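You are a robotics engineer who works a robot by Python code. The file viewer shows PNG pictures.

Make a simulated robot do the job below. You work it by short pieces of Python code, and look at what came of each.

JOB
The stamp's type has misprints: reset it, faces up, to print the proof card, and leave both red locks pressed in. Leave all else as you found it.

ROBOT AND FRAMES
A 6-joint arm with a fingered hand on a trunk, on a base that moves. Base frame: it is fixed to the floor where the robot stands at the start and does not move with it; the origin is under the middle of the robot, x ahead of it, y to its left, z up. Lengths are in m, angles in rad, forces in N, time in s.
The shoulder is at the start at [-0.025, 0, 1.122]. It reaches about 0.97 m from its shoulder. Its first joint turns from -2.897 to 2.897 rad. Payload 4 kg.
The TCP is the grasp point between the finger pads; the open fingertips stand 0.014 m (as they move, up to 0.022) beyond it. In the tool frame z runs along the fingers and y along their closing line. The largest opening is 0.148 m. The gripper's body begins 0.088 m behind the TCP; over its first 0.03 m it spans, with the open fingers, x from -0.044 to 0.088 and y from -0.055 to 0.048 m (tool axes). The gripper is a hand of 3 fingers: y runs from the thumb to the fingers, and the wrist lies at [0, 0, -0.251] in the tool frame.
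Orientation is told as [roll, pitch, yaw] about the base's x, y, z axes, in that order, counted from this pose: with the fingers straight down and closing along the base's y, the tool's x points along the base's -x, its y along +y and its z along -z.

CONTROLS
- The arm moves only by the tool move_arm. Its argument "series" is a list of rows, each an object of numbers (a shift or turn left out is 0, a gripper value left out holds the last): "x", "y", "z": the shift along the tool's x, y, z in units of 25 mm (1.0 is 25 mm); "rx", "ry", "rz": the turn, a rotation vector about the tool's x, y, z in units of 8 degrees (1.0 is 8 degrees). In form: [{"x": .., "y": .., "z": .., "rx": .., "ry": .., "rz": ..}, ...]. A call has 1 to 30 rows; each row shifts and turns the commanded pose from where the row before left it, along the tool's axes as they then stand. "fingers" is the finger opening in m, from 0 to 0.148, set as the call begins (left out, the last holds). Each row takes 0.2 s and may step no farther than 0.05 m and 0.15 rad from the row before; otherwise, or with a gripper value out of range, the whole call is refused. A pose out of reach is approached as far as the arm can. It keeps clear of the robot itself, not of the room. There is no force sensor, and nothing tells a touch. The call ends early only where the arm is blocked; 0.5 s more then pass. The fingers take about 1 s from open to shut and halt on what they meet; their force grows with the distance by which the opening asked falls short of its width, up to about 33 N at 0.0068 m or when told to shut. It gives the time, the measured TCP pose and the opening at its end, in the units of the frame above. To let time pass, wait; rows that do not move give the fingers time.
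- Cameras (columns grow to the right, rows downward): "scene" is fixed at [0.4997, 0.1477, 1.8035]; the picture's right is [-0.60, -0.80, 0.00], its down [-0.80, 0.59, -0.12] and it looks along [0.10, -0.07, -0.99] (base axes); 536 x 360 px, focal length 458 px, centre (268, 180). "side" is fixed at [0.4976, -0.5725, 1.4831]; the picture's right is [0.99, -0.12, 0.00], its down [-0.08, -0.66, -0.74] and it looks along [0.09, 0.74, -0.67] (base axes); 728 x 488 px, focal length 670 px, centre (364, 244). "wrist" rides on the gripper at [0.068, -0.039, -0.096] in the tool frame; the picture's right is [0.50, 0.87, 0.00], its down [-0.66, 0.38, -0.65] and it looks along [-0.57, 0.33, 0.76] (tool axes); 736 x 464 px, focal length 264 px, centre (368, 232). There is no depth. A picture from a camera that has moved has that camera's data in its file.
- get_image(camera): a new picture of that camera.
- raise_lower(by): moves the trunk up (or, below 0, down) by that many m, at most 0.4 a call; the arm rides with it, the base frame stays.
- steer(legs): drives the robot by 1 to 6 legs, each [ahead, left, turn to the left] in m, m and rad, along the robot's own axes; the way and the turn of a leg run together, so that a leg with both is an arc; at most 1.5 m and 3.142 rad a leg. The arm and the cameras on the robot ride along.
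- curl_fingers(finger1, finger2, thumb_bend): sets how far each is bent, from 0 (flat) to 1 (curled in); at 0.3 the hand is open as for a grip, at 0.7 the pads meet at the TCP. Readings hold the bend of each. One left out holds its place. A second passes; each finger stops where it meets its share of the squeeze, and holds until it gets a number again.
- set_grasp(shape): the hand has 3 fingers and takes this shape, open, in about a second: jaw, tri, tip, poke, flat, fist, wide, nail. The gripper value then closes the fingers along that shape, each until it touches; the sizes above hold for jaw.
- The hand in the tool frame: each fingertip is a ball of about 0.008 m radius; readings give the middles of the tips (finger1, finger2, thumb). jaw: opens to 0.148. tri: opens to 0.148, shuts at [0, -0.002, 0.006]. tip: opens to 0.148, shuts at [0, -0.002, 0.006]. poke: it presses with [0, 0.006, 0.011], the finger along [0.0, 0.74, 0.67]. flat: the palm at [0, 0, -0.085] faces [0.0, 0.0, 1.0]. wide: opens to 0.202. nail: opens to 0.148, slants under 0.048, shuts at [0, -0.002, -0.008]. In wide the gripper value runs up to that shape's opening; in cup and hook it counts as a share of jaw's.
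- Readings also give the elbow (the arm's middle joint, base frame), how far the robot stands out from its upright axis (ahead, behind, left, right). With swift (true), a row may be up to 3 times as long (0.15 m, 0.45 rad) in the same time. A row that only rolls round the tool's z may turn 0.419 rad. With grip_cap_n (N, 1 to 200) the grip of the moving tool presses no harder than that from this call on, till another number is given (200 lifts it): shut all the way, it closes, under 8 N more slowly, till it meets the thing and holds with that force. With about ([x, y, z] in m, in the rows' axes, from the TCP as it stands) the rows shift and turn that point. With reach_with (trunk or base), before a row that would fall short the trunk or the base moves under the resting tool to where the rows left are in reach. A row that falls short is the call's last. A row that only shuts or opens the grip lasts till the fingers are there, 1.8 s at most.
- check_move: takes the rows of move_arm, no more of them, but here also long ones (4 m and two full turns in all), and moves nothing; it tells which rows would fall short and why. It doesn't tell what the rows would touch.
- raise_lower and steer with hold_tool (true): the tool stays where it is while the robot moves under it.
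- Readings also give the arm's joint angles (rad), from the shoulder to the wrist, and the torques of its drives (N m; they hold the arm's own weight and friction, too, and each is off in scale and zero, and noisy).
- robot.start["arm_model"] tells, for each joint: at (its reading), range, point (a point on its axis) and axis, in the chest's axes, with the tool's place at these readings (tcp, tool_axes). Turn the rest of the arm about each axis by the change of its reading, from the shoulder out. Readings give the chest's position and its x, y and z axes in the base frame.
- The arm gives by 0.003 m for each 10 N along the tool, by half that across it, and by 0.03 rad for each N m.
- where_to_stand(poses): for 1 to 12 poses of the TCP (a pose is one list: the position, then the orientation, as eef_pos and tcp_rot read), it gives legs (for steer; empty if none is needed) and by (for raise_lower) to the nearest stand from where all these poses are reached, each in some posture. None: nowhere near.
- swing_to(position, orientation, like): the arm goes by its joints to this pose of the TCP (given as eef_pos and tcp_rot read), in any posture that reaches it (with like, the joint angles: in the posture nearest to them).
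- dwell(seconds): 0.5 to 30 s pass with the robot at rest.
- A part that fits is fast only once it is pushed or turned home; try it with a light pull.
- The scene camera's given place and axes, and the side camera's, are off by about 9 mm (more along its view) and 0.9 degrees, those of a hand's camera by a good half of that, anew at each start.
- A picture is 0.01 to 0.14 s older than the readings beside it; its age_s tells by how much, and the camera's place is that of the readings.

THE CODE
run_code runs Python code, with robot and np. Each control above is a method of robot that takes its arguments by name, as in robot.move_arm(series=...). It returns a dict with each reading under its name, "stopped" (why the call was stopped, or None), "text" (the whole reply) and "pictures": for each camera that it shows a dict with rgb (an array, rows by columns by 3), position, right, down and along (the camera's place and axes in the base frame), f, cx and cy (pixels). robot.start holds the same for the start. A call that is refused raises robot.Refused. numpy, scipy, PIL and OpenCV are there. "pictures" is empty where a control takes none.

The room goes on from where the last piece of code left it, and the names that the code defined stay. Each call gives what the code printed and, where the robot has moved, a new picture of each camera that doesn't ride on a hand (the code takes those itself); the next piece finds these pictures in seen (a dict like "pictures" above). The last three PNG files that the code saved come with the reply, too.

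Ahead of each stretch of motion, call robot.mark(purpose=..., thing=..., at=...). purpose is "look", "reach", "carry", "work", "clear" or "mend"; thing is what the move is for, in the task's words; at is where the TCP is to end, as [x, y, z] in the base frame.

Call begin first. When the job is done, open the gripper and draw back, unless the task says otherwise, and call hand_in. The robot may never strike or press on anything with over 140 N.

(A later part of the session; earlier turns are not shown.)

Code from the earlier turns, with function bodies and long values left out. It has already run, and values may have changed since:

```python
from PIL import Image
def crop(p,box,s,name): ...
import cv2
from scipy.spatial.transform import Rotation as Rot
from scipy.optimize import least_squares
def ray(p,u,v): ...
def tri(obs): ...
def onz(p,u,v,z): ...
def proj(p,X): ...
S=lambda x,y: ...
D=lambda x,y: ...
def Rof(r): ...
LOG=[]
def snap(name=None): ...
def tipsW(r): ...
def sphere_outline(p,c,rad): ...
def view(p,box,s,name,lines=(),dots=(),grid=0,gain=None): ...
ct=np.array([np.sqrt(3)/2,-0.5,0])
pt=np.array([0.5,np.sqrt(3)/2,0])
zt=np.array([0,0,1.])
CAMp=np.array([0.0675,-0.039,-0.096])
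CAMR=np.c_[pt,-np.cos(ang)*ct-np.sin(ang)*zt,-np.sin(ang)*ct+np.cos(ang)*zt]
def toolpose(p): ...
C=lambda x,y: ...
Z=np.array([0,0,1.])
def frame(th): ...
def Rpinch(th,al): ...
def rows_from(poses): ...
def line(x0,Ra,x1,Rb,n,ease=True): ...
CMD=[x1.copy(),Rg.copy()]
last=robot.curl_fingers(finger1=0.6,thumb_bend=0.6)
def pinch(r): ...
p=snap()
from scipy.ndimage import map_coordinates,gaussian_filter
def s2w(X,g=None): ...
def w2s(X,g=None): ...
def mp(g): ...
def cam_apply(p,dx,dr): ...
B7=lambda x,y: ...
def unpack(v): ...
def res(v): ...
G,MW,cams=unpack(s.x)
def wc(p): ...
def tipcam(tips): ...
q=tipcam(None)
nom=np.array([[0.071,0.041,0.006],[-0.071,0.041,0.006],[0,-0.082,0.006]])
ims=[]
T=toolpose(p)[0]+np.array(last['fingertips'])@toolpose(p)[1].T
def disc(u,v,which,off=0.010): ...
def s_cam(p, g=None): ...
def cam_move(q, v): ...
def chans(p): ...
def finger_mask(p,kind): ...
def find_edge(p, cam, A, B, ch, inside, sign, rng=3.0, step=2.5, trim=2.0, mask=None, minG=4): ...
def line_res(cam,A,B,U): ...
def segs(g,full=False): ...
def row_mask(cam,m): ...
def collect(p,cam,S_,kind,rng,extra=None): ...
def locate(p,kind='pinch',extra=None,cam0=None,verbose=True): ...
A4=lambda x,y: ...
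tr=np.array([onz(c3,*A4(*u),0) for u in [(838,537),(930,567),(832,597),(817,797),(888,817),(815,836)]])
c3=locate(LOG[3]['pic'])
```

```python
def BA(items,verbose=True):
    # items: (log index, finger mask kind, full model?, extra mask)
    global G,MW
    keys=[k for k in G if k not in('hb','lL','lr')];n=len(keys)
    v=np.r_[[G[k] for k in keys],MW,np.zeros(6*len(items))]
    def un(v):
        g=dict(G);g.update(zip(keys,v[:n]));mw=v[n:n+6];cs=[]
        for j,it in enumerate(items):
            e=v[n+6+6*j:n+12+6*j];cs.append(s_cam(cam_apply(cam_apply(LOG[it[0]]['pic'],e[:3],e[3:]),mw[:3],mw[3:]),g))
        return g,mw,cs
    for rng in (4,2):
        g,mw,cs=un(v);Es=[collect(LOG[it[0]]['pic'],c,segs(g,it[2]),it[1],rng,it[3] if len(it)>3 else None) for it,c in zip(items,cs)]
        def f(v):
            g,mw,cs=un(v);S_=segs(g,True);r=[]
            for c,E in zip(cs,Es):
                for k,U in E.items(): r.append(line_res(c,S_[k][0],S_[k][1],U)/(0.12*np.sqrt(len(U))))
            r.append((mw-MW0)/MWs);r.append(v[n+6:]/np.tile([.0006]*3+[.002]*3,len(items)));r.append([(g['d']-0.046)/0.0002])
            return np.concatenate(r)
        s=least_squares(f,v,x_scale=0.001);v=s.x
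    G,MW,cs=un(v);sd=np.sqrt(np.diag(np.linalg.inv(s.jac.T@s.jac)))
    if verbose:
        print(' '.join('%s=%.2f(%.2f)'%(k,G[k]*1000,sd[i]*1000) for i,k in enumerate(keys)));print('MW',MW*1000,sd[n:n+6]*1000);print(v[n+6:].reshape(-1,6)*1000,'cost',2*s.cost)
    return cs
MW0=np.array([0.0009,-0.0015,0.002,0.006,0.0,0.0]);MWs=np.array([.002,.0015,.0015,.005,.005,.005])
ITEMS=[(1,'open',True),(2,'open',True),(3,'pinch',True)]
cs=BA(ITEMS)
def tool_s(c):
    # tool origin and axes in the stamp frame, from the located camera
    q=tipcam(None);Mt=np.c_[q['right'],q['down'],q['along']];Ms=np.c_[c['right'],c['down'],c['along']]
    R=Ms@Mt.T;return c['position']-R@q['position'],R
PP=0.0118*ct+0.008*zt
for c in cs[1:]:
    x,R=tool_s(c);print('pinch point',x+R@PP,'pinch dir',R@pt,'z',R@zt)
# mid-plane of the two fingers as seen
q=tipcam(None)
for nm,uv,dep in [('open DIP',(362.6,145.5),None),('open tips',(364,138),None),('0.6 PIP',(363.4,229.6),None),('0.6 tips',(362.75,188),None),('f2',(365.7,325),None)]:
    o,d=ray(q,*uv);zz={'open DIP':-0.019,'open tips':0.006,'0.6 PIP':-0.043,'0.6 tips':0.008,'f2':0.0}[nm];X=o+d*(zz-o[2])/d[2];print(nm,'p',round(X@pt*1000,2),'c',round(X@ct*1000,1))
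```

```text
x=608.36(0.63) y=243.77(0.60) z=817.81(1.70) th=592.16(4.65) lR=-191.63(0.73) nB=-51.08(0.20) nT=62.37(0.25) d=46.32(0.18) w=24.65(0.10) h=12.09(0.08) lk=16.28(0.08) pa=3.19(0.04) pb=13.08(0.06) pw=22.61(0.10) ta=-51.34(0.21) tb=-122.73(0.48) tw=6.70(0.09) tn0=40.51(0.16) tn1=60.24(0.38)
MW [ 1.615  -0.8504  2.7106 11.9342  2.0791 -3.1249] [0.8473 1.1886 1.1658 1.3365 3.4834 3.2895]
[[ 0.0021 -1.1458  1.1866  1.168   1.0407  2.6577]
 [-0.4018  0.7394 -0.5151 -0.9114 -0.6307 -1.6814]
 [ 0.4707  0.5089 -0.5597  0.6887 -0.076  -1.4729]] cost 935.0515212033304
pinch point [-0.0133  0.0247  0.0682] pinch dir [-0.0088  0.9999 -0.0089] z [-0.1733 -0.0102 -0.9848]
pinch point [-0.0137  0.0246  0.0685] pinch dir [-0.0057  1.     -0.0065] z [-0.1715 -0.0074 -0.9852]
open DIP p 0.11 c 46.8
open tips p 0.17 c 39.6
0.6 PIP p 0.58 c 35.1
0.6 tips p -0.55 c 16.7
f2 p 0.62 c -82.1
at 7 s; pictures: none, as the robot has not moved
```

```python
for it,c in zip(ITEMS,cs):
    S_=segs(G,True);E=collect(LOG[it[0]]['pic'],c,S_,it[1],2)
    print(it[0],' '.join('%s:%.2f/%.2f(%d)'%(k,np.mean(r_:=line_res(c,S_[k][0],S_[k][1],U)*np.sign(line_res(c,S_[k][0],S_[k][1],proj(c,np.array(S_[k][3],float))))),np.std(r_),len(U)) for k,U in E.items()))
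# straightness of long edges
def straight(p,a,b,sg,rng=4):
    a=np.array(a,float);b=np.array(b,float);t=(b-a)/np.linalg.norm(b-a);nn=np.array([-t[1],t[0]]);off=np.arange(-rng,rng+.01,.25);o=[]
    for s_ in np.linspace(0,1,40):
        c=a+(b-a)*s_;Q=c+np.outer(off,nn);v=map_coordinates(chans(p)['Y'],[Q[:,1]-.5,Q[:,0]-.5],order=3,prefilter=False);gr=np.abs(v[4:]-v[:-4]);i=np.clip(np.argmax(gr),1,len(gr)-2)
        o.append(off[i+2]+0.25*0.5*(gr[i-1]-gr[i+1])/(gr[i-1]-2*gr[i]+gr[i+1]))
    o=np.array(o);print(np.polyfit(np.linspace(-1,1,40),o,2),o.round(1))
straight(LOG[2]['pic'],(505,58),(730,57.5),1)
straight(LOG[1]['pic'],(270,5),(540,178),1)
straight(LOG[2]['pic'],(163,3),(295,293),1)
view(LOG[1]['pic'],(240,55,480,255),6,'a.png',lines=[proj(cs[0],np.array(s[:2])) for s in segs(G,True).values()],dots=np.vstack(list(collect(LOG[1]['pic'],cs[0],segs(G,True),'open',2).values())))
```

```text
1 front:-0.39/1.23(3) back:0.41/0.10(44) right:-0.05/0.32(45) p1BLTL:0.21/0.07(6) p1TLTR:-0.33/0.38(2) p1TRBR:-0.30/0.47(2) p1BRBL:-0.12/0.11(2) p2BLTL:0.05/0.07(7) p2TLTR:-0.78/0.32(2) p2BRBL:0.60/0.08(2) ta0:-0.17/0.22(5) ta1:0.03/0.08(5) ta2:0.22/0.20(2) tb0:-0.20/0.21(5) tb1:0.10/0.08(4) tb2:0.51/0.43(2) k1R:0.30/0.18(6) k1L:0.19/0.07(2) k1B:-0.13/0.06(4) k1T:0.17/0.05(4) r1B:-0.15/0.12(61) r1T:-0.17/0.40(48) k2R:0.54/0.29(8) k2L:0.35/0.31(4) k2B:-0.18/0.98(5) k2T:-0.23/0.07(4) r2B:0.38/0.30(67) r2T:-0.38/0.34(64)
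2 front:0.68/0.10(54) back:-0.01/0.35(52) right:-0.02/0.19(18) p1BLTL:-0.06/0.03(16) p1TLTR:0.10/0.09(7) p1TRBR:-0.04/0.04(15) p1BRBL:-0.02/0.11(7) p2BLTL:-0.02/0.04(15) p2TLTR:0.32/0.05(7) p2TRBR:0.03/0.05(15) p2BRBL:-0.26/0.04(7) ta0:0.13/0.10(9) ta1:0.13/0.17(9) ta2:0.05/0.10(5) tb0:-0.02/0.16(7) tb1:-0.18/0.17(8) tb2:-0.16/0.10(3) k1R:-0.02/0.07(15) k1L:-0.16/0.10(17) k1B:0.24/0.06(10) k1T:-0.04/0.07(10) k10:-0.04/0.09(16) r1B:-0.10/0.17(54) r1T:0.12/0.16(54) k2R:-0.40/0.16(15) k2L:-0.09/0.09(17) k2B:0.12/0.05(10) k2T:-0.05/0.04(10) k20:-0.07/0.09(16) r2B:-0.13/0.38(57) r2T:-0.02/0.28(55)
3 front:0.74/0.09(36) back:-0.06/0.39(37) right:0.09/0.17(17) p1BLTL:-0.03/0.03(16) p1TLTR:0.08/0.08(7) p1TRBR:0.11/0.03(15) p1BRBL:-0.03/0.10(7) p2BLTL:0.01/0.04(16) p2TLTR:0.35/0.06(7) p2TRBR:0.02/0.04(15) p2BRBL:-0.30/0.07(7) ta0:0.08/0.04(3) ta2:0.05/0.07(2) tb0:0.03/0.08(6) tb1:-0.14/0.13(7) tb2:-0.13/0.05(3) k1R:0.24/0.10(15) k1L:-0.19/0.07(17) k1B:0.22/0.09(10) k1T:-0.06/0.06(10) k10:0.22/0.16(16) r1B:-0.05/0.15(54) r1T:0.08/0.15(54) k2R:-0.17/0.12(15) k2L:-0.13/0.09(17) k2B:0.07/0.06(10) k2T:0.02/0.06(10) k20:0.23/0.14(16) r2B:-0.21/0.07(27) r2T:0.01/0.10(32)
[-0.0803  0.0009 -0.6496] [-0.7 -0.8 -0.8 -0.7 -0.7 -0.7 -0.7 -0.7 -0.7 -0.6 -0.6 -0.6 -0.6 -0.6 -0.6 -0.6 -0.7 -0.7 -0.7 -0.7 -0.7 -0.7 -0.6 -0.6 -0.6 -0.6 -0.7 -0.6 -0.6 -0.6 -0.6
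 -0.6 -0.8 -0.7 -0.8 -0.7 -0.7 -0.7 -0.7 -0.7]
[-0.5306  1.6394 -1.1018] [-3.  -3.1 -2.8 -2.8 -2.7 -2.7 -2.5 -2.5 -2.6 -2.4 -2.4 -2.2 -2.2 -2.  -2.  -1.9 -1.3  2.8 -1.6 -1.5 -1.1 -1.4 -1.2 -0.9 -0.9 -1.  -0.9 -0.5 -0.1 -0.6 -0.5
 -0.2 -0.1 -0.1 -0.3 -0.2 -0.1 -0.1 -0.   0.1]
[-0.2872 -1.3267  1.7752] [2.8 2.6 2.6 2.9 2.9 2.7 2.5 2.6 2.5 2.4 2.3 1.9 2.3 2.2 2.2 2.1 1.9 1.9 1.8 1.8 1.8 1.7 1.6 1.5 1.5 1.4 1.3 1.3 1.1 1.2 0.9 1.  0.9 0.5 0.6 0.3 0.6 0.3 0.4
 0.2]
at 7 s; pictures: a.png
```

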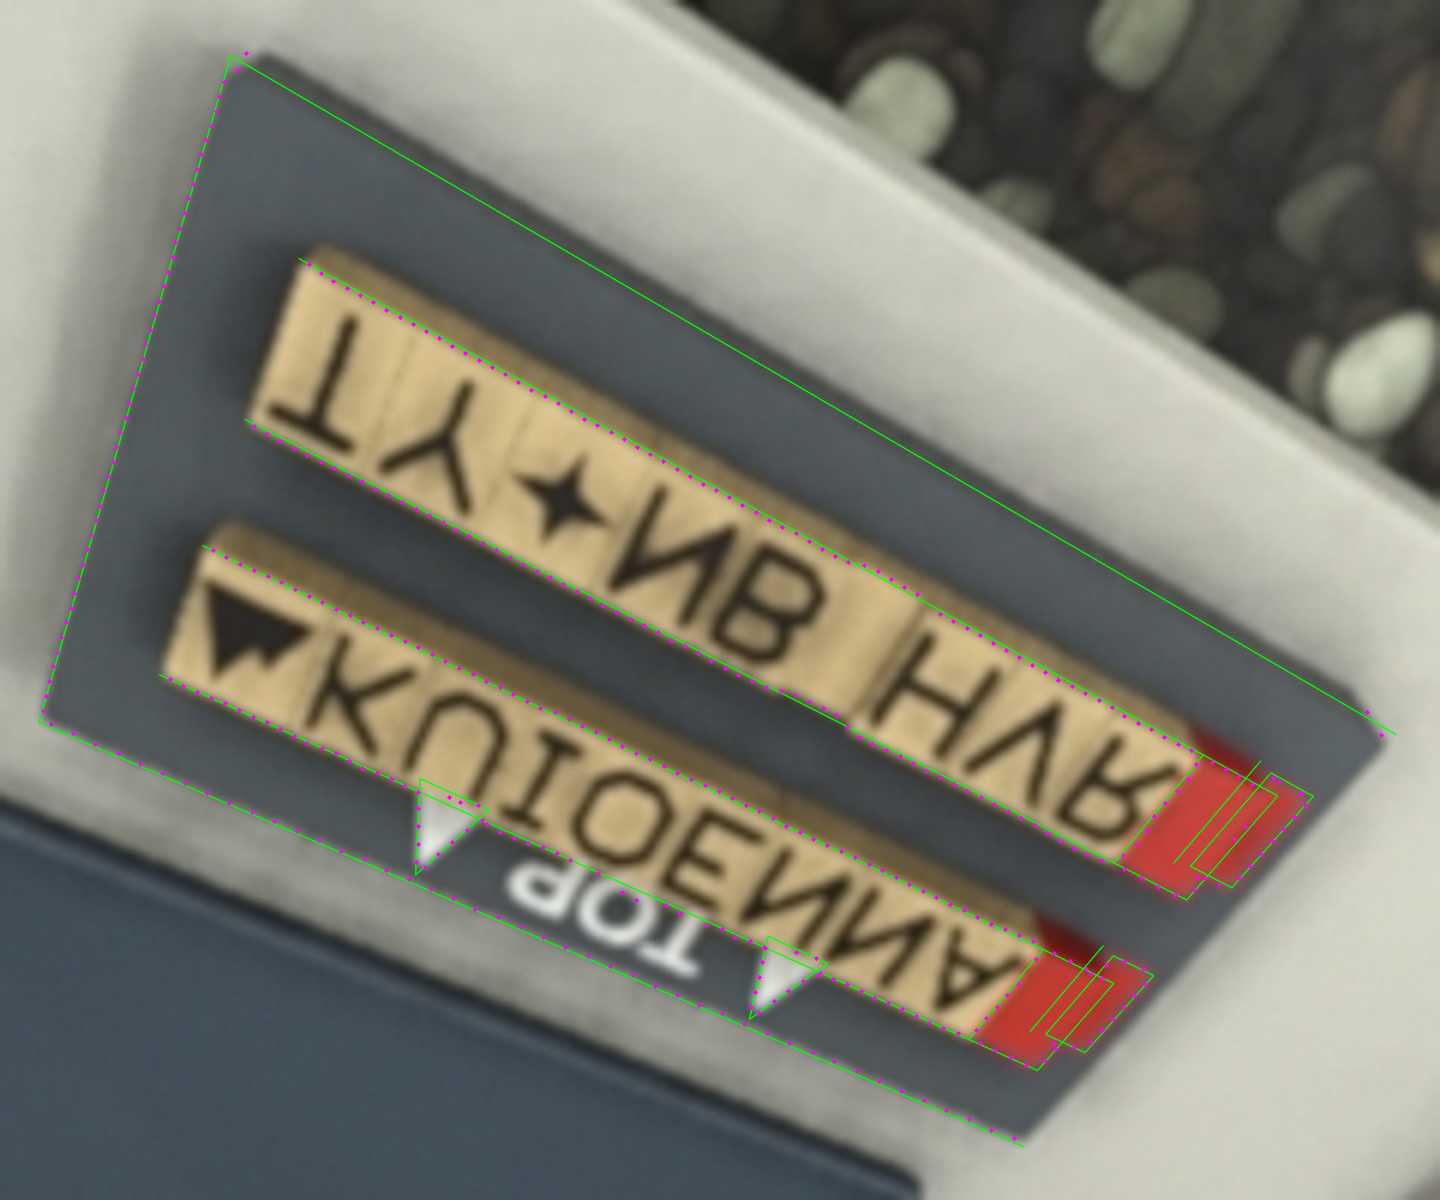

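```python
LENS=dict(k1=0.,fs=0.,eb=0.)
def undist(U,lens=None):
    lens=lens or LENS;d=(np.atleast_2d(U)-[368.,232.])/263.8;r2=(d**2).sum(1,keepdims=True)
    return d*(1+lens['fs']+lens['k1']*r2)*263.8+[368.,232.]
def seg_res(c,S,U,lens=None):
    lens=lens or LENS
    sg=np.sign(line_res(c,S[0],S[1],proj(c,np.array(S[3],float))))[0]
    return line_res(c,S[0],S[1],undist(U,lens))*sg+S[4]*lens['eb']*(0.3 if S[2] in('RG','RB') else 1)
BAD={1:('front','p1TLTR','p1TRBR','p2TLTR','p2TRBR','ta2','tb2','k1L','k2L','k10','k20','k2B','k1B','r2B','r2T')}
def BA(items,verbose=True,free=('k1','eb')):
    global G,MW,LENS
    keys=[k for k in G if k not in('hb','lL','lr')];n=len(keys)
    v=np.r_[[G[k] for k in keys],MW,np.zeros(6*len(items)),[LENS[k] for k in free]]
    def un(v):
        g=dict(G);g.update(zip(keys,v[:n]));mw=v[n:n+6];cs=[];lens=dict(LENS);lens.update(zip(free,v[n+6+6*len(items):]))
        for j,it in enumerate(items):
            e=v[n+6+6*j:n+12+6*j];cs.append(s_cam(cam_apply(cam_apply(LOG[it[0]]['pic'],e[:3],e[3:]),mw[:3],mw[3:]),g))
        return g,mw,cs,lens
    for rng in (4,2.5):
        g,mw,cs,lens=un(v);Es=[{k:U for k,U in collect(LOG[it[0]]['pic'],c,segs(g,it[2]),it[1],rng,it[3] if len(it)>3 else None).items() if k not in BAD.get(it[0],()) and len(U)>2} for it,c in zip(items,cs)]
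        def f(v):
            g,mw,cs,lens=un(v);S_=segs(g,True);r=[]
            for c,E in zip(cs,Es):
                for k,U in E.items():
                    e=seg_res(c,S_[k],U,lens);e=np.sign(e)*np.sqrt(2*0.09*(np.sqrt(1+e*e/0.09)-1));r.append(e/(0.1*np.sqrt(min(len(U),15))))
            r.append((mw-MW0)/MWs);r.append(v[n+6:n+6+6*len(items)]/np.tile([.0006]*3+[.002]*3,len(items)));r.append([(g['d']-0.046)/0.0002])
            return np.concatenate(r)
        s=least_squares(f,v,x_scale=0.001);v=s.x
    G,MW,cs,LENS=un(v);sd=np.sqrt(np.diag(np.linalg.inv(s.jac.T@s.jac)))
    if verbose:
        print(' '.join('%s=%.2f(%.2f)'%(k,G[k]*1000,sd[i]*1000) for i,k in enumerate(keys)));print('MW',MW*1000,sd[n:n+6]*1000);print(v[n+6:n+6+6*len(items)].reshape(-1,6)*1000,'cost',2*s.cost,LENS,sd[-len(free):])
        for it,c,E in zip(items,cs,Es):
            S_=segs(G,True);print(it[0],' '.join('%s:%.2f/%.2f'%(k,np.median(r_:=seg_res(c,S_[k],U)),np.std(r_)) for k,U in E.items()))
    return cs
cs=BA(ITEMS)
for c in cs[1:]:
    x,R=tool_s(c);print('pinch point',x+R@PP,'pinch dir',R@pt,'z',R@zt)
```

```text
x=608.54(0.62) y=245.04(0.60) z=818.28(1.70) th=586.79(4.62) lR=-192.86(0.74) nB=-50.33(0.20) nT=62.62(0.25) d=46.11(0.18) w=23.94(0.12) h=11.97(0.08) lk=16.41(0.08) pa=3.39(0.05) pb=13.09(0.06) pw=22.27(0.10) ta=-51.30(0.21) tb=-123.08(0.47) tw=6.16(0.12) tn0=40.84(0.18) tn1=58.71(0.38)
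MW [ 1.2618 -1.7411  1.7826  7.635   4.3732  3.8249] [0.8352 1.189  1.167  1.39   3.4539 3.2615]
[[-0.0395 -0.6061  0.5392  0.7989  0.3091  0.6301]
 [-0.4148  0.4269 -0.2589 -0.8972  0.0478 -0.2472]
 [ 0.4846  0.1432 -0.3167  0.3607  0.342   0.2311]] cost 207.2955494680677 {'k1': np.float64(5.800056845322423e-05), 'fs': 0.0, 'eb': np.float64(0.4274206624615773)} [0.0026 0.0459]
1 back:0.04/0.12 right:-0.01/0.16 p1BLTL:0.05/0.06 p2BLTL:0.02/0.06 ta0:0.05/0.16 ta1:-0.05/0.08 tb0:-0.03/0.14 tb1:-0.05/0.07 k1R:0.11/0.14 k1T:0.12/0.05 r1B:0.02/0.12 r1T:-0.12/0.40 k2R:0.05/0.09 k2T:0.12/0.06
2 front:-0.01/0.07 back:-0.00/0.22 right:-0.04/0.03 p1BLTL:-0.00/0.02 p1TLTR:0.03/0.09 p1TRBR:-0.12/0.04 p1BRBL:-0.08/0.10 p2BLTL:-0.02/0.04 p2TLTR:0.11/0.05 p2TRBR:0.03/0.06 p2BRBL:0.00/0.05 ta0:0.02/0.09 ta1:0.12/0.16 ta2:0.03/0.10 tb0:-0.03/0.14 tb1:0.07/0.17 k1R:-0.06/0.05 k1L:0.08/0.08 k1B:-0.00/0.06 k1T:-0.03/0.07 k10:-0.10/0.08 r1B:-0.01/0.08 r1T:0.02/0.12 k2R:-0.25/0.13 k2L:0.02/0.07 k2B:0.18/0.08 k2T:-0.10/0.04 k20:-0.23/0.08 r2B:-0.00/0.40 r2T:0.03/0.28
3 front:-0.00/0.07 back:0.01/0.24 right:0.02/0.05 p1BLTL:0.04/0.03 p1TLTR:-0.01/0.09 p1TRBR:0.00/0.03 p1BRBL:-0.09/0.09 p2BLTL:-0.01/0.05 p2TLTR:0.11/0.06 p2TRBR:0.06/0.05 p2BRBL:-0.03/0.07 tb0:0.01/0.08 tb1:0.03/0.19 k1R:0.22/0.07 k1L:0.04/0.05 k1B:-0.02/0.09 k1T:-0.06/0.06 k10:0.13/0.14 r1B:-0.00/0.08 r1T:-0.00/0.12 k2R:-0.03/0.09 k2L:-0.05/0.07 k2B:0.14/0.07 k2T:-0.05/0.05 k20:0.03/0.13 r2B:-0.06/0.07 r2T:0.01/0.08
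pinch point [-0.0142  0.024   0.0674] pinch dir [-0.0038  1.     -0.0073] z [-0.1733 -0.0079 -0.9848]
pinch point [-0.0145  0.0239  0.0676] pinch dir [-0.0011  1.     -0.0049] z [-0.1718 -0.005  -0.9851]
at 7 s; pictures: none, as the robot has not moved
```

```python
def locate(p,kind='pinch',extra=None,cam0=None,verbose=True):
    c0=cam0 or s_cam(wc(p));v=np.zeros(6);S_=segs(G)
    for rng in (6,3,2):
        E=collect(p,cam_move(c0,v),S_,kind,rng,extra)
        def f(v):
            c=cam_move(c0,v);r=[]
            for k,U in E.items():
                e=seg_res(c,S_[k],U);e=np.sign(e)*np.sqrt(2*0.04*(np.sqrt(1+e*e/0.04)-1));r.append(e/(0.08*np.sqrt(min(len(U),15))))
            return np.r_[np.concatenate(r),v[:3]/0.001,v[3:]/0.002]
        s=least_squares(f,v,x_scale=0.001);v=s.x
    c=cam_move(c0,v)
    if verbose: print('locate',np.round(v*1000,2),'n',len(s.fun)-6,'med px %.2f'%np.median(abs(np.concatenate([seg_res(c,S_[k],U) for k,U in E.items()]))))
    return c
def sdir(d):
    el,en=frame(G['th']);return np.asarray(d,float)@np.array([el,en,Z])
def path(deltas,Rend=None,**kw):
    # deltas: successive offsets (stamp frame) from the commanded pose at the start, one per row
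    global last
    x0,Ra=CMD;ps=[(x0,Ra)];n=len(deltas)
    rv=np.zeros(3) if Rend is None else Rot.from_matrix(Ra.T@Rend).as_rotvec()
    for i,d in enumerate(deltas): ps.append((x0+sdir(d),Ra@Rot.from_rotvec(rv*min(1,(i+1)/max(1,n-1))).as_matrix()))
    last=robot.move_arm(series=rows_from(ps),**kw);CMD[0],CMD[1]=ps[-1]
    if last['stopped']: print('STOPPED',last['stopped'],last['text'])
    return last
def straight_d(d,n):
    t=np.arange(1,n+1)/n;t=0.5*t+0.5*np.sin(t*np.pi/2);return [np.asarray(d,float)*s for s in t]
def look(name=None,box=(230,90,500,300),s=6,extra=None):
    global p,cam,PS,RS
    p=snap();cam=locate(p,extra=extra);LOG[-1]['cam']=cam;LOG[-1]['cmd']=(CMD[0].copy(),CMD[1].copy())
    x,RS=tool_s(cam);PS=x+RS@PP
    print('#%d pinch mm'%(len(LOG)-1),np.round(PS*1000,2),'cmd',np.round(w2s(CMD[0]+CMD[1]@PP)*1000,2),'dir',(RS@pt).round(4),'z',(RS@zt).round(4),'|',pinch(last),last['bend'],last['gripper_width'])
    if name: view(p,box,s,name,gain=0.8)
def mark(purpose,thing,d): robot.mark(purpose=purpose,thing=thing,at=[float(v) for v in CMD[0]+sdir(d)])
look()
NR={1:G['d']/2,2:-G['d']/2}
BO=0.622
tgt=np.array([-0.008,NR[1],G['h']+0.010]);d=tgt-PS
mark('reach','red lock of the top row',d)
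last=robot.curl_fingers(finger1=BO,thumb_bend=BO);print(pinch(last),last['fingertips'])
path(straight_d(d,4))
look()
x,R=tool_s(cam)
view(p,(230,90,500,300),6,'a.png',lines=[sphere_outline(cam,x+R@np.array(t),0.008) for t in last['fingertips']],gain=0.8)
print(last['text'])
```

```text
locate [ 0.17  0.7   0.22 -0.68 -0.04  0.32] n 193 med px 0.05
#4 pinch mm [-14.55  23.97  67.59] cmd [-15.45  24.23  67.87] dir [-0.0015  1.     -0.006 ] z [-0.1721 -0.0062 -0.9851] | sep 0.0521  c 0.0150 p -0.0004 z 0.0086 dc -0.0017 dz -0.0007 [0.58, 0.3, 0.6] 0.0373
sep 0.0399  c 0.0116 p -0.0004 z 0.0059 dc -0.0001 dz 0.0004 [[0.0198, 0.0111, 0.0061], [-0.0717, 0.0404, 0.0058], [-0.0001, -0.0235, 0.0057]]
locate [ 0.5  -2.62 -1.05 -1.95 -0.23  1.24] n 221 med px 0.05
#5 pinch mm [-7.33 21.54 21.04] cmd [-8.9  23.32 22.25] dir [-0.0018  1.     -0.0068] z [-0.1724 -0.007  -0.985 ] | sep 0.0399  c 0.0116 p -0.0004 z 0.0059 dc -0.0001 dz 0.0004 [0.62, 0.3, 0.62] 0.0247
time_s: 9.5
eef_pos: [0.637, 0.2419, 0.8498]
tcp_rot: [0.082, -0.154, -1.515]
gripper_width: 0.0247
shape: fingers
bend: [0.62, 0.3, 0.62]
fingertips: [[0.0198, 0.0111, 0.0061], [-0.0717, 0.0404, 0.0058], [-0.0001, -0.0235, 0.0057]]
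joint angles: [0.194, 0.541, 0.0, 2.014, -0.342, 0.445, 0.628]
joint torques: [0.67, -16.6, -0.33, -3.55, -0.2, -0.23, 0.06]
elbow: [0.4413, 0.2156, 1.3923]
joints allow a turn about the tool's z of: [2.269, -3.665]
trunk travel left (down, up): [-0.272, 0.045]
robot x, y, heading: [0.2162, 0.1246, 0.573]
stands out: [0.474, 0.28, 0.364, 0.26]
chest position: [0.1727, 0.0967, 1.1264]
chest axes: [[0.8314, 0.5389, -0.1355], [-0.5439, 0.8391, 0.0], [0.1137, 0.0737, 0.9908]]
at 9 s; pictures: scene, side, a.png
```

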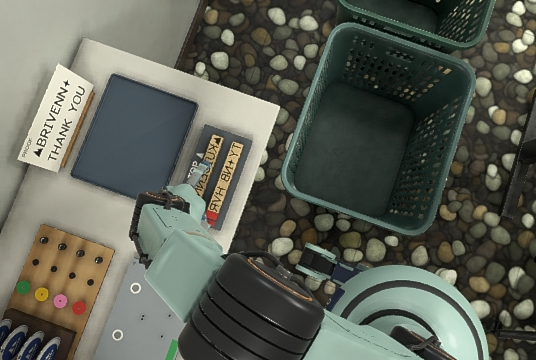

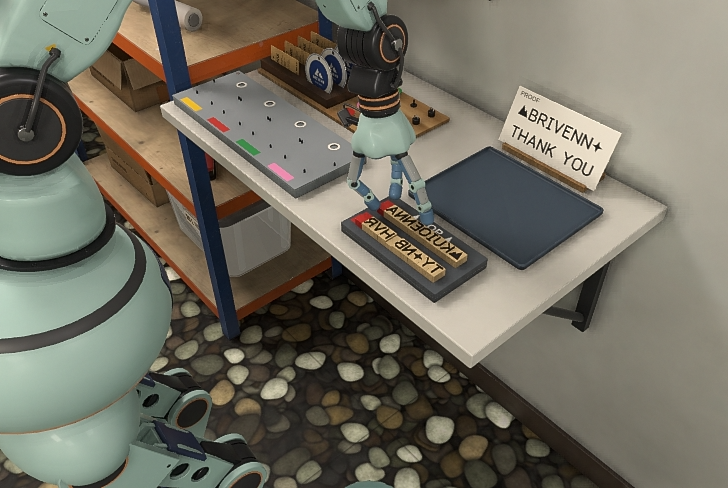

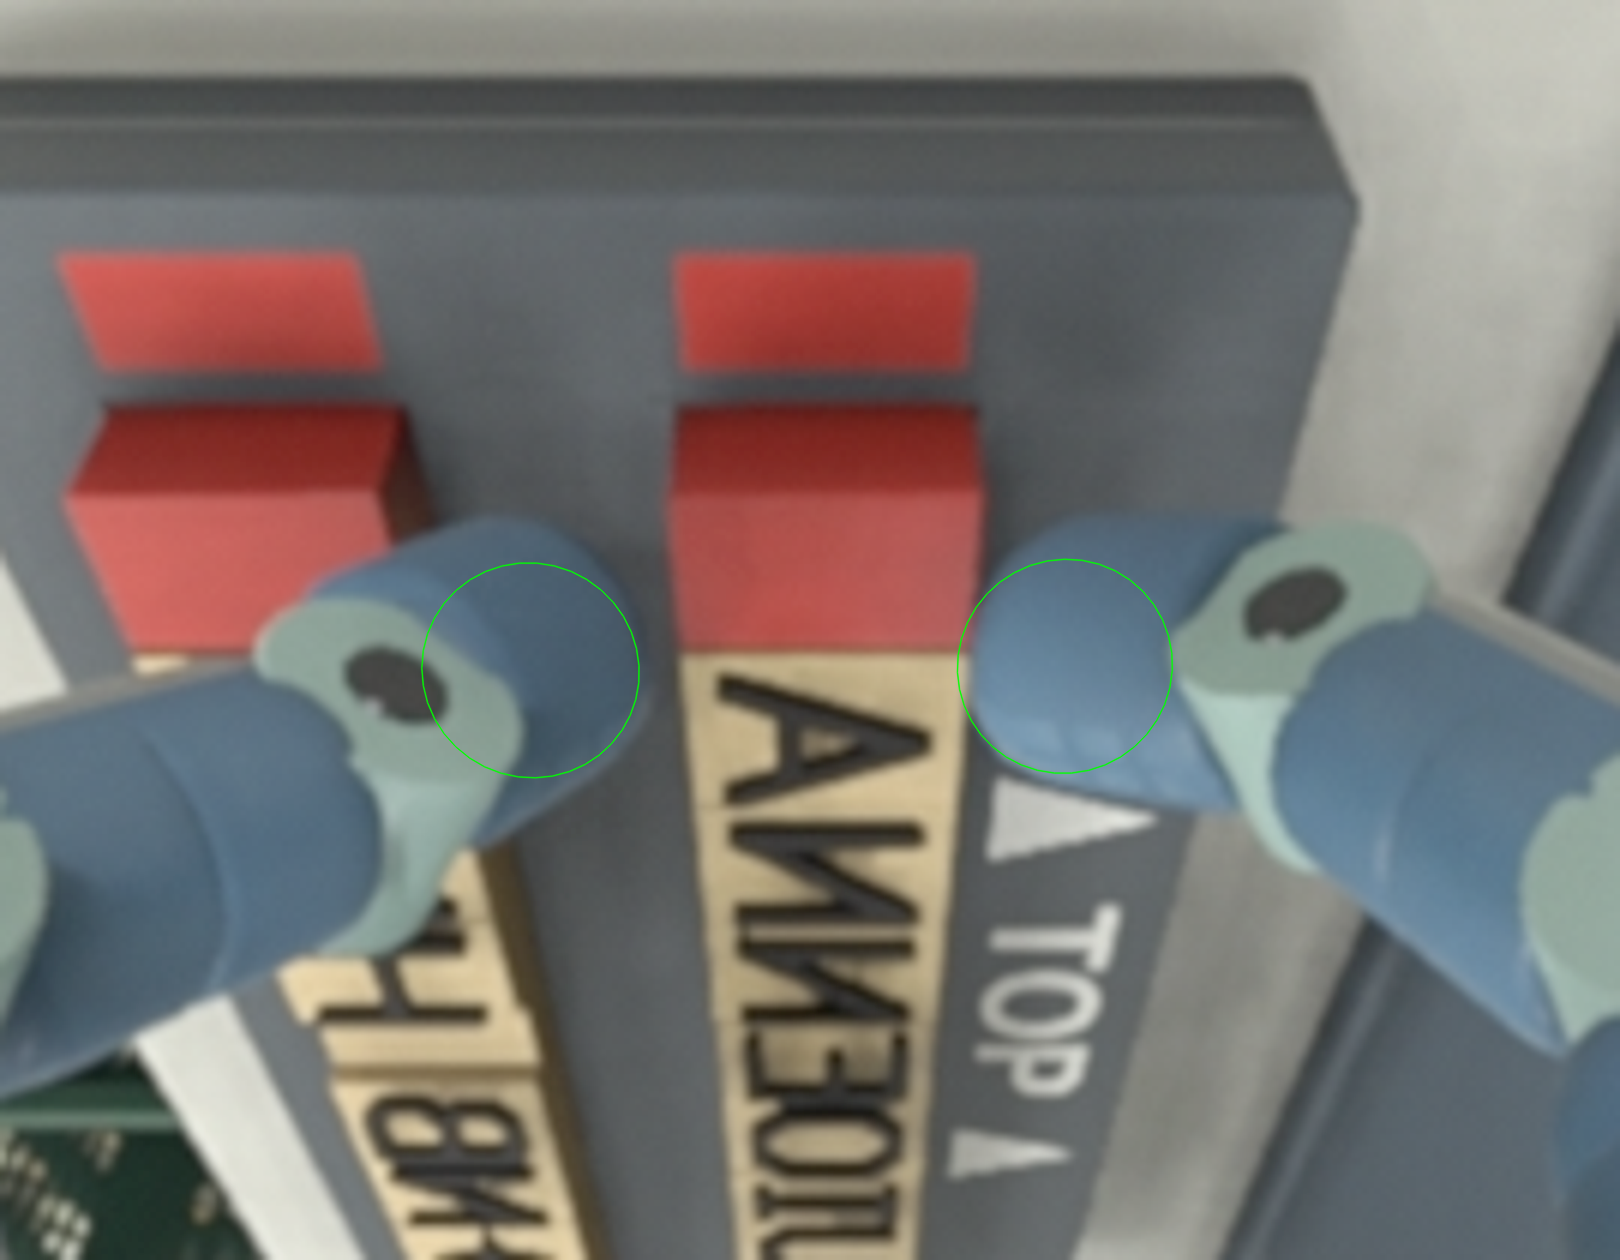

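```python
PP=0.0118*ct+0.006*zt
x,RS=tool_s(cam);PS=x+RS@PP
BO=0.607
tgt=np.array([-0.0085,NR[1]-0.0003,G['h']-0.002]);d=tgt-PS;print(d)
mark('reach','red lock of the top row',d)
last=robot.curl_fingers(finger1=BO,thumb_bend=BO);print(pinch(last),last['fingertips'],last['gripper_width'])
assert last['gripper_width']>0.027
path([d*[1,1,0.3],d*[1,1,0.7],d])
def lookf(name='a.png',**k):
    look(**k);x,R=tool_s(cam)
    view(p,(230,90,500,300),5,name,lines=[sphere_outline(cam,x+R@np.array(t),0.008) for t in last['fingertips']],gain=0.8)
lookf()
print(last['joint torques'])
def sidecrop(name,box=(335,140,475,290),s=7):
    view(robot.get_image(camera='side')['pictures']['side'],box,s,name,gain=0.85)
sidecrop('b.png')
```

```text
[-0.0015  0.0012 -0.013 ]
sep 0.0448  c 0.0130 p -0.0002 z 0.0064 dc 0.0004 dz 0.0008 [[0.0225, 0.0126, 0.0068], [-0.0717, 0.0404, 0.0058], [-0.0002, -0.026, 0.006]] 0.0306
locate [-0.74  0.01 -0.48 -0.84  1.73  1.26] n 228 med px 0.06
#6 pinch mm [-8.9  22.89  9.86] cmd [-10.07  24.52  11.17] dir [-0.0016  1.     -0.0069] z [-0.1722 -0.0071 -0.985 ] | sep 0.0448  c 0.0130 p -0.0002 z 0.0064 dc 0.0004 dz 0.0008 [0.6, 0.3, 0.6] 0.0309
[1.12, -17.49, -0.38, -3.54, -0.17, -0.22, 0.07]
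at 11 s; pictures: scene, side, a.png, b.png
```

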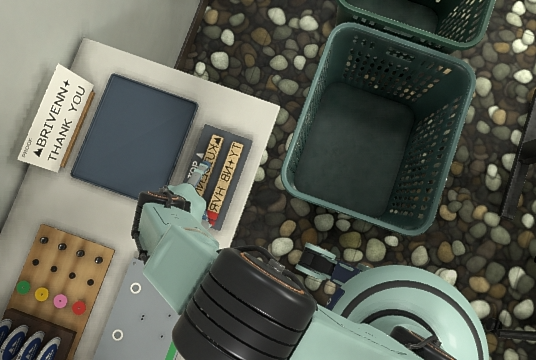

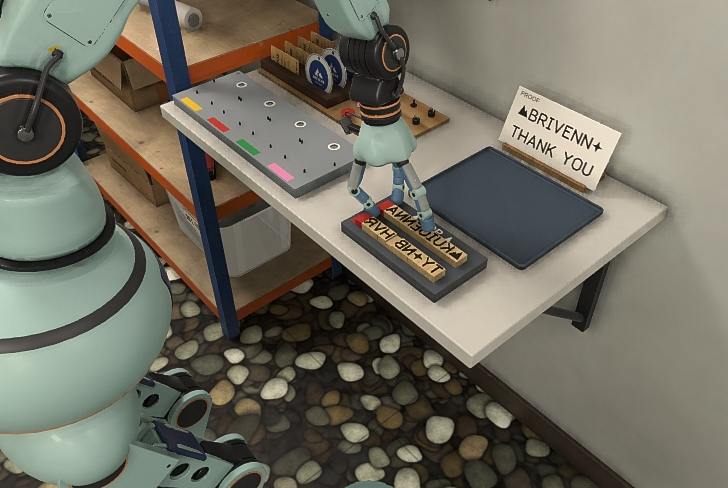

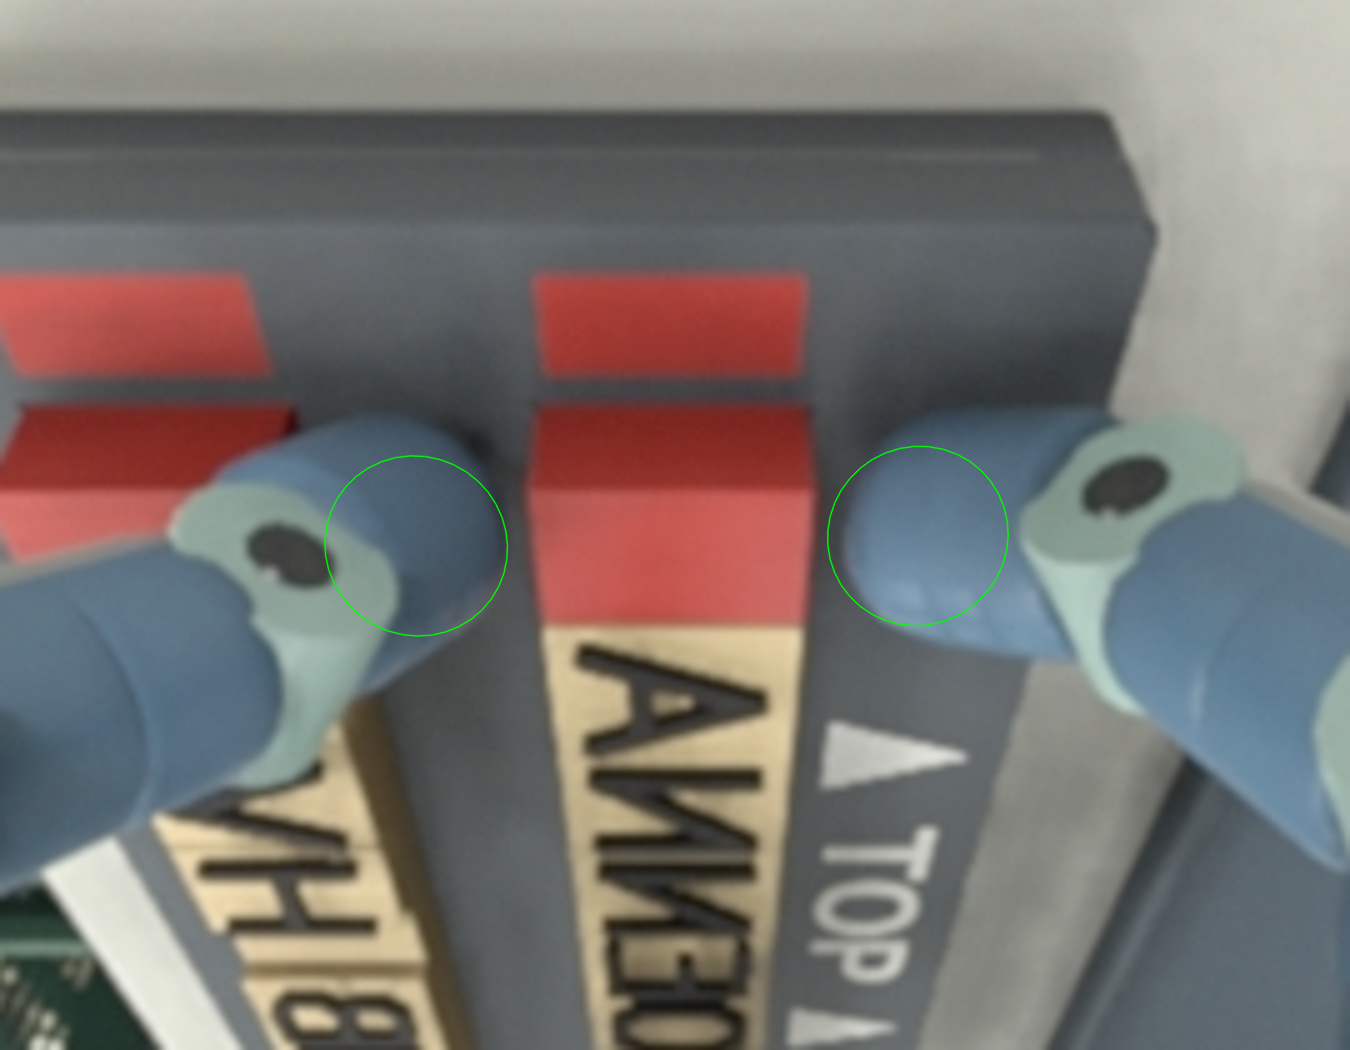

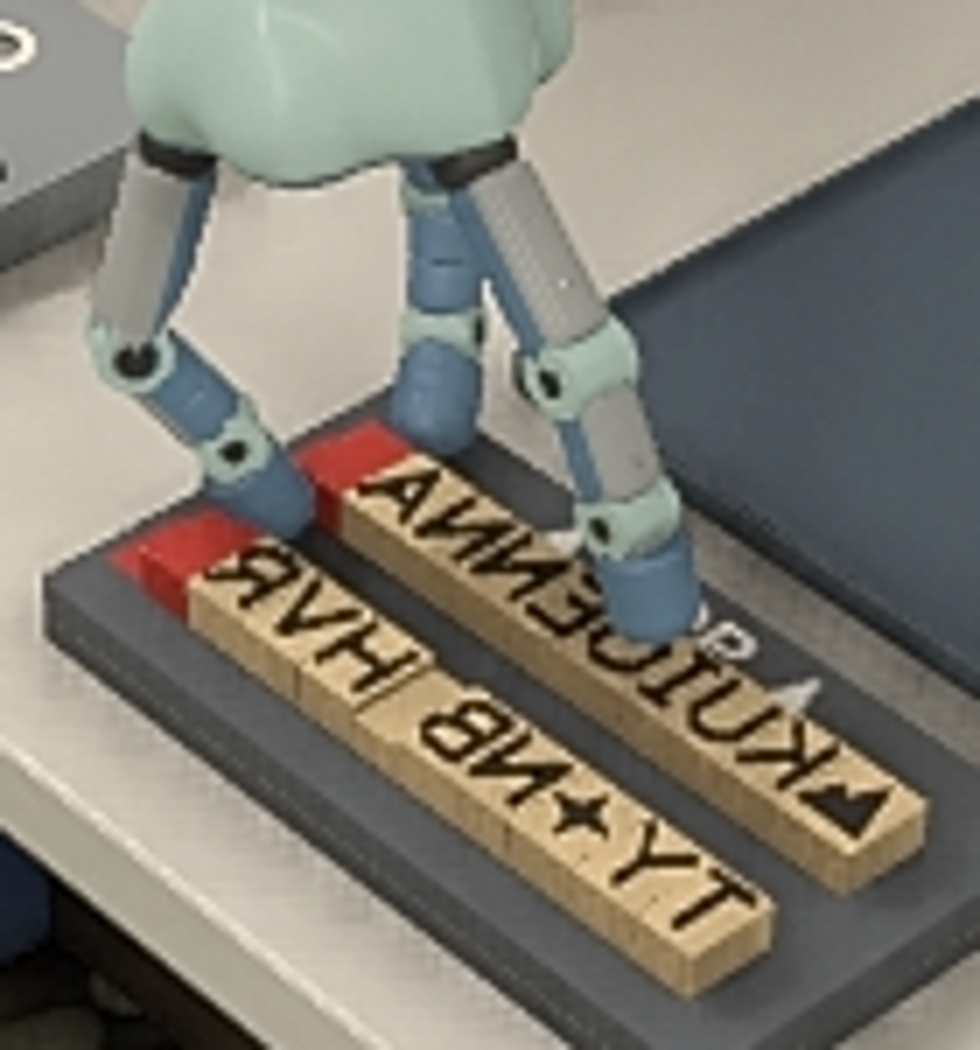

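```python
mark('reach','red lock of the top row',np.zeros(3))
last=robot.curl_fingers(finger1=0.7,thumb_bend=0.7);print(last['text'])
lookf()
sidecrop('b.png')
```

```text
time_s: 12.5
eef_pos: [0.6346, 0.241, 0.8419]
tcp_rot: [0.081, -0.146, -1.511]
gripper_width: 0.0187
shape: fingers
bend: [0.59, 0.3, 0.7]
fingertips: [[0.0184, 0.0161, 0.0118], [-0.0717, 0.0404, 0.0058], [-0.0008, -0.0103, 0.0088]]
joint angles: [0.199, 0.56, 0.0, 2.016, -0.34, 0.424, 0.625]
joint torques: [2.76, -14.27, -0.26, -7.74, -0.51, -2.82, 0.06]
elbow: [0.4425, 0.2185, 1.385]
trunk travel left (down, up): [-0.272, 0.045]
robot x, y, heading: [0.2161, 0.1246, 0.573]
stands out: [0.465, 0.281, 0.365, 0.26]
chest position: [0.1711, 0.0944, 1.1257]
chest axes: [[0.8316, 0.539, -0.1337], [-0.544, 0.8391, -0.0007], [0.1118, 0.0733, 0.991]]
locate [-0.11 -2.23 -0.49 -1.46  0.67  1.03] n 207 med px 0.06
#7 pinch mm [-6.46 18.35 14.98] cmd [-10.07  24.52  11.17] dir [ 0.0009  1.     -0.0051] z [-0.1678 -0.0049 -0.9858] | sep 0.0325  c 0.0062 p 0.0069 z 0.0103 dc 0.0034 dz 0.0030 [0.59, 0.3, 0.7] 0.0187
at 13 s; pictures: scene, side, a.png, b.png
```

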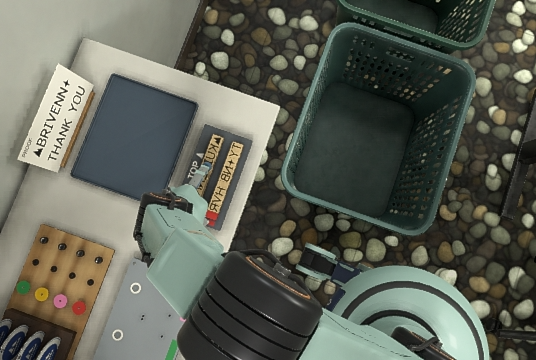

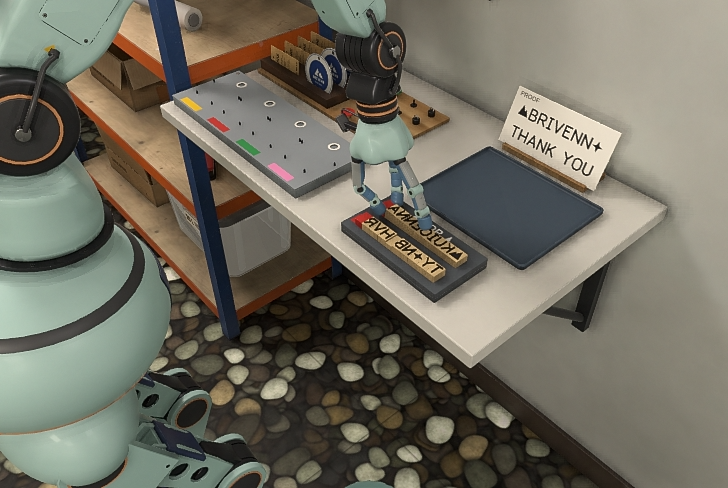

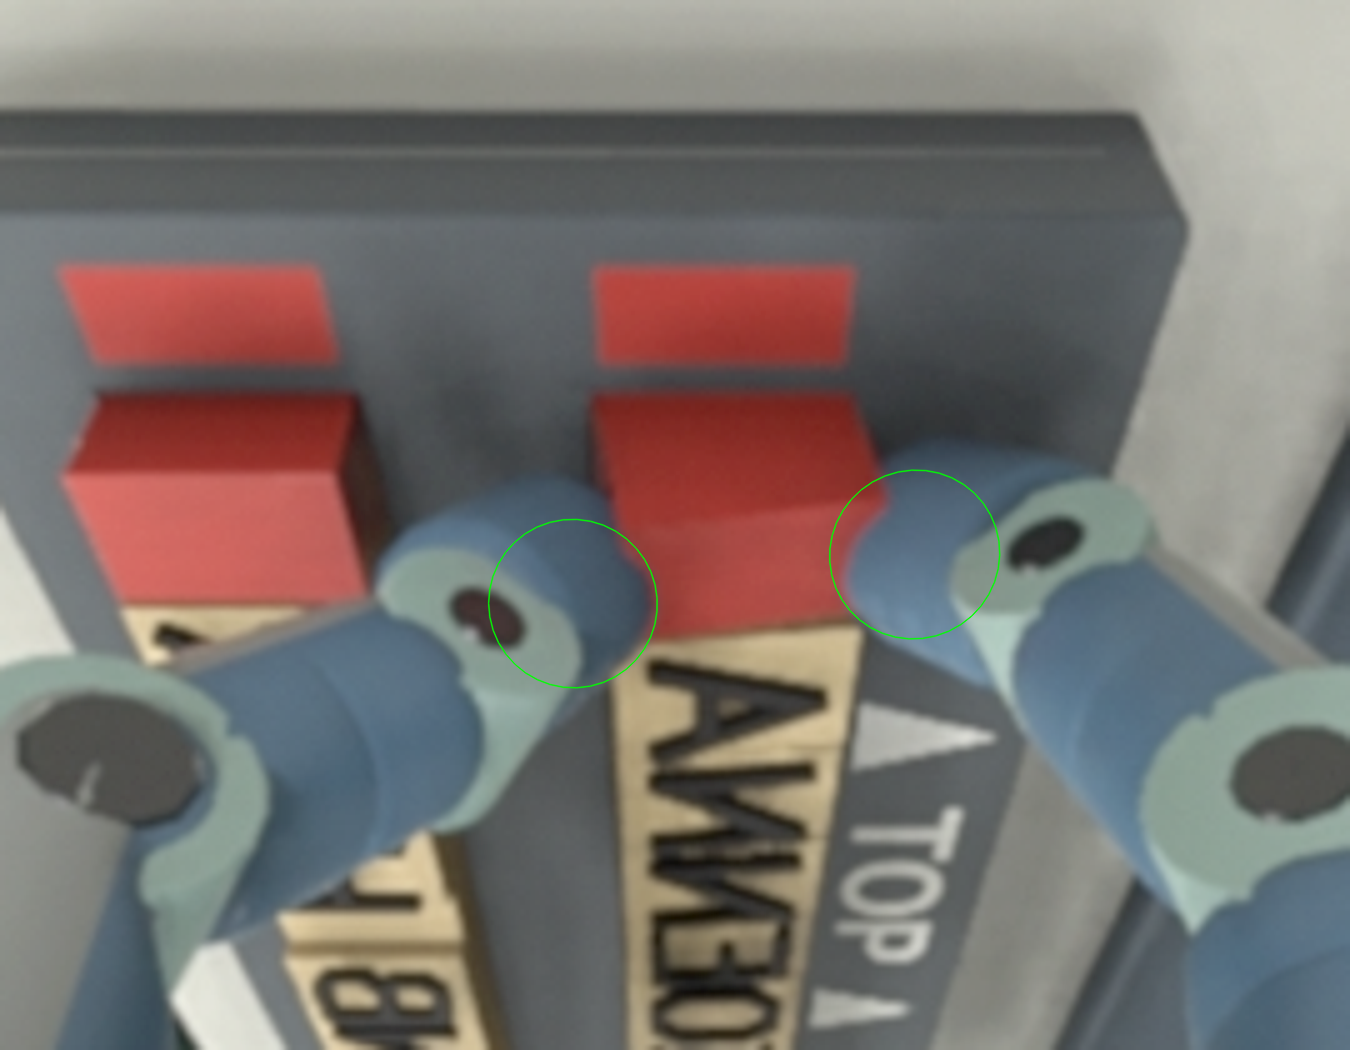

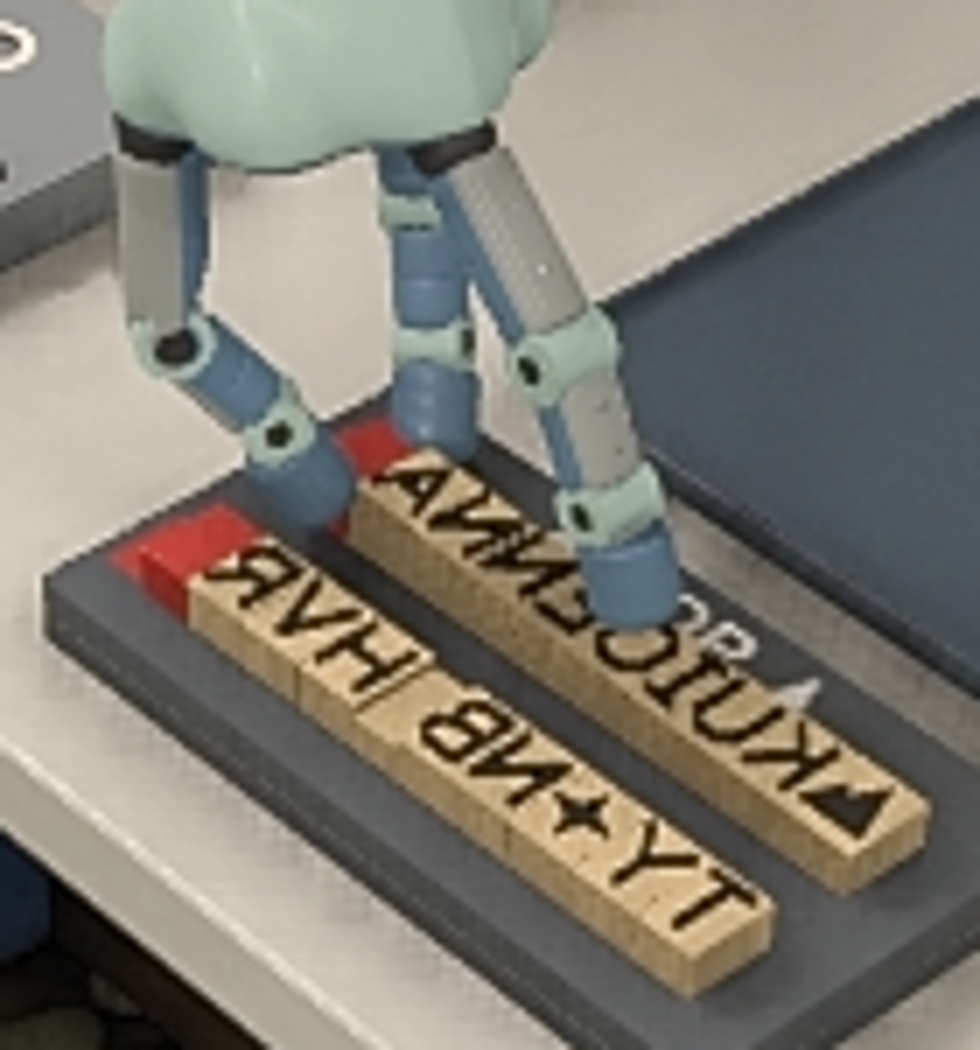

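```python
mark('mend','red lock of the top row',np.zeros(3))
last=robot.curl_fingers(finger1=0.622,thumb_bend=0.622);print(last['text'])
lookf()
sidecrop('b.png')
```

```text
time_s: 14.2
eef_pos: [0.6384, 0.2409, 0.8374]
tcp_rot: [0.08, -0.152, -1.514]
gripper_width: 0.0305
shape: fingers
bend: [0.61, 0.3, 0.65]
fingertips: [[0.0206, 0.0174, 0.0027], [-0.0717, 0.0404, 0.0058], [0.0001, -0.0221, 0.0085]]
joint angles: [0.197, 0.572, 0.0, 2.004, -0.351, 0.426, 0.637]
joint torques: [1.02, -15.78, -0.4, -3.93, -0.17, -0.46, 0.08]
elbow: [0.4497, 0.2176, 1.3826]
trunk travel left (down, up): [-0.272, 0.045]
robot x, y, heading: [0.2161, 0.1246, 0.573]
stands out: [0.482, 0.28, 0.364, 0.26]
chest position: [0.1727, 0.0948, 1.1259]
chest axes: [[0.8314, 0.5389, -0.1351], [-0.5439, 0.8391, -0.0002], [0.1133, 0.0736, 0.9908]]
locate [ 0.89 -1.17 -0.56  0.34  0.02  1.76] n 222 med px 0.05
#8 pinch mm [-8.43 22.15 11.48] cmd [-10.07  24.52  11.17] dir [-0.0012  1.     -0.0076] z [-0.1709 -0.0077 -0.9853] | sep 0.0445  c 0.0101 p 0.0031 z 0.0056 dc -0.0020 dz -0.0058 [0.61, 0.3, 0.65] 0.0305
at 14 s; pictures: scene, side, a.png, b.png
```

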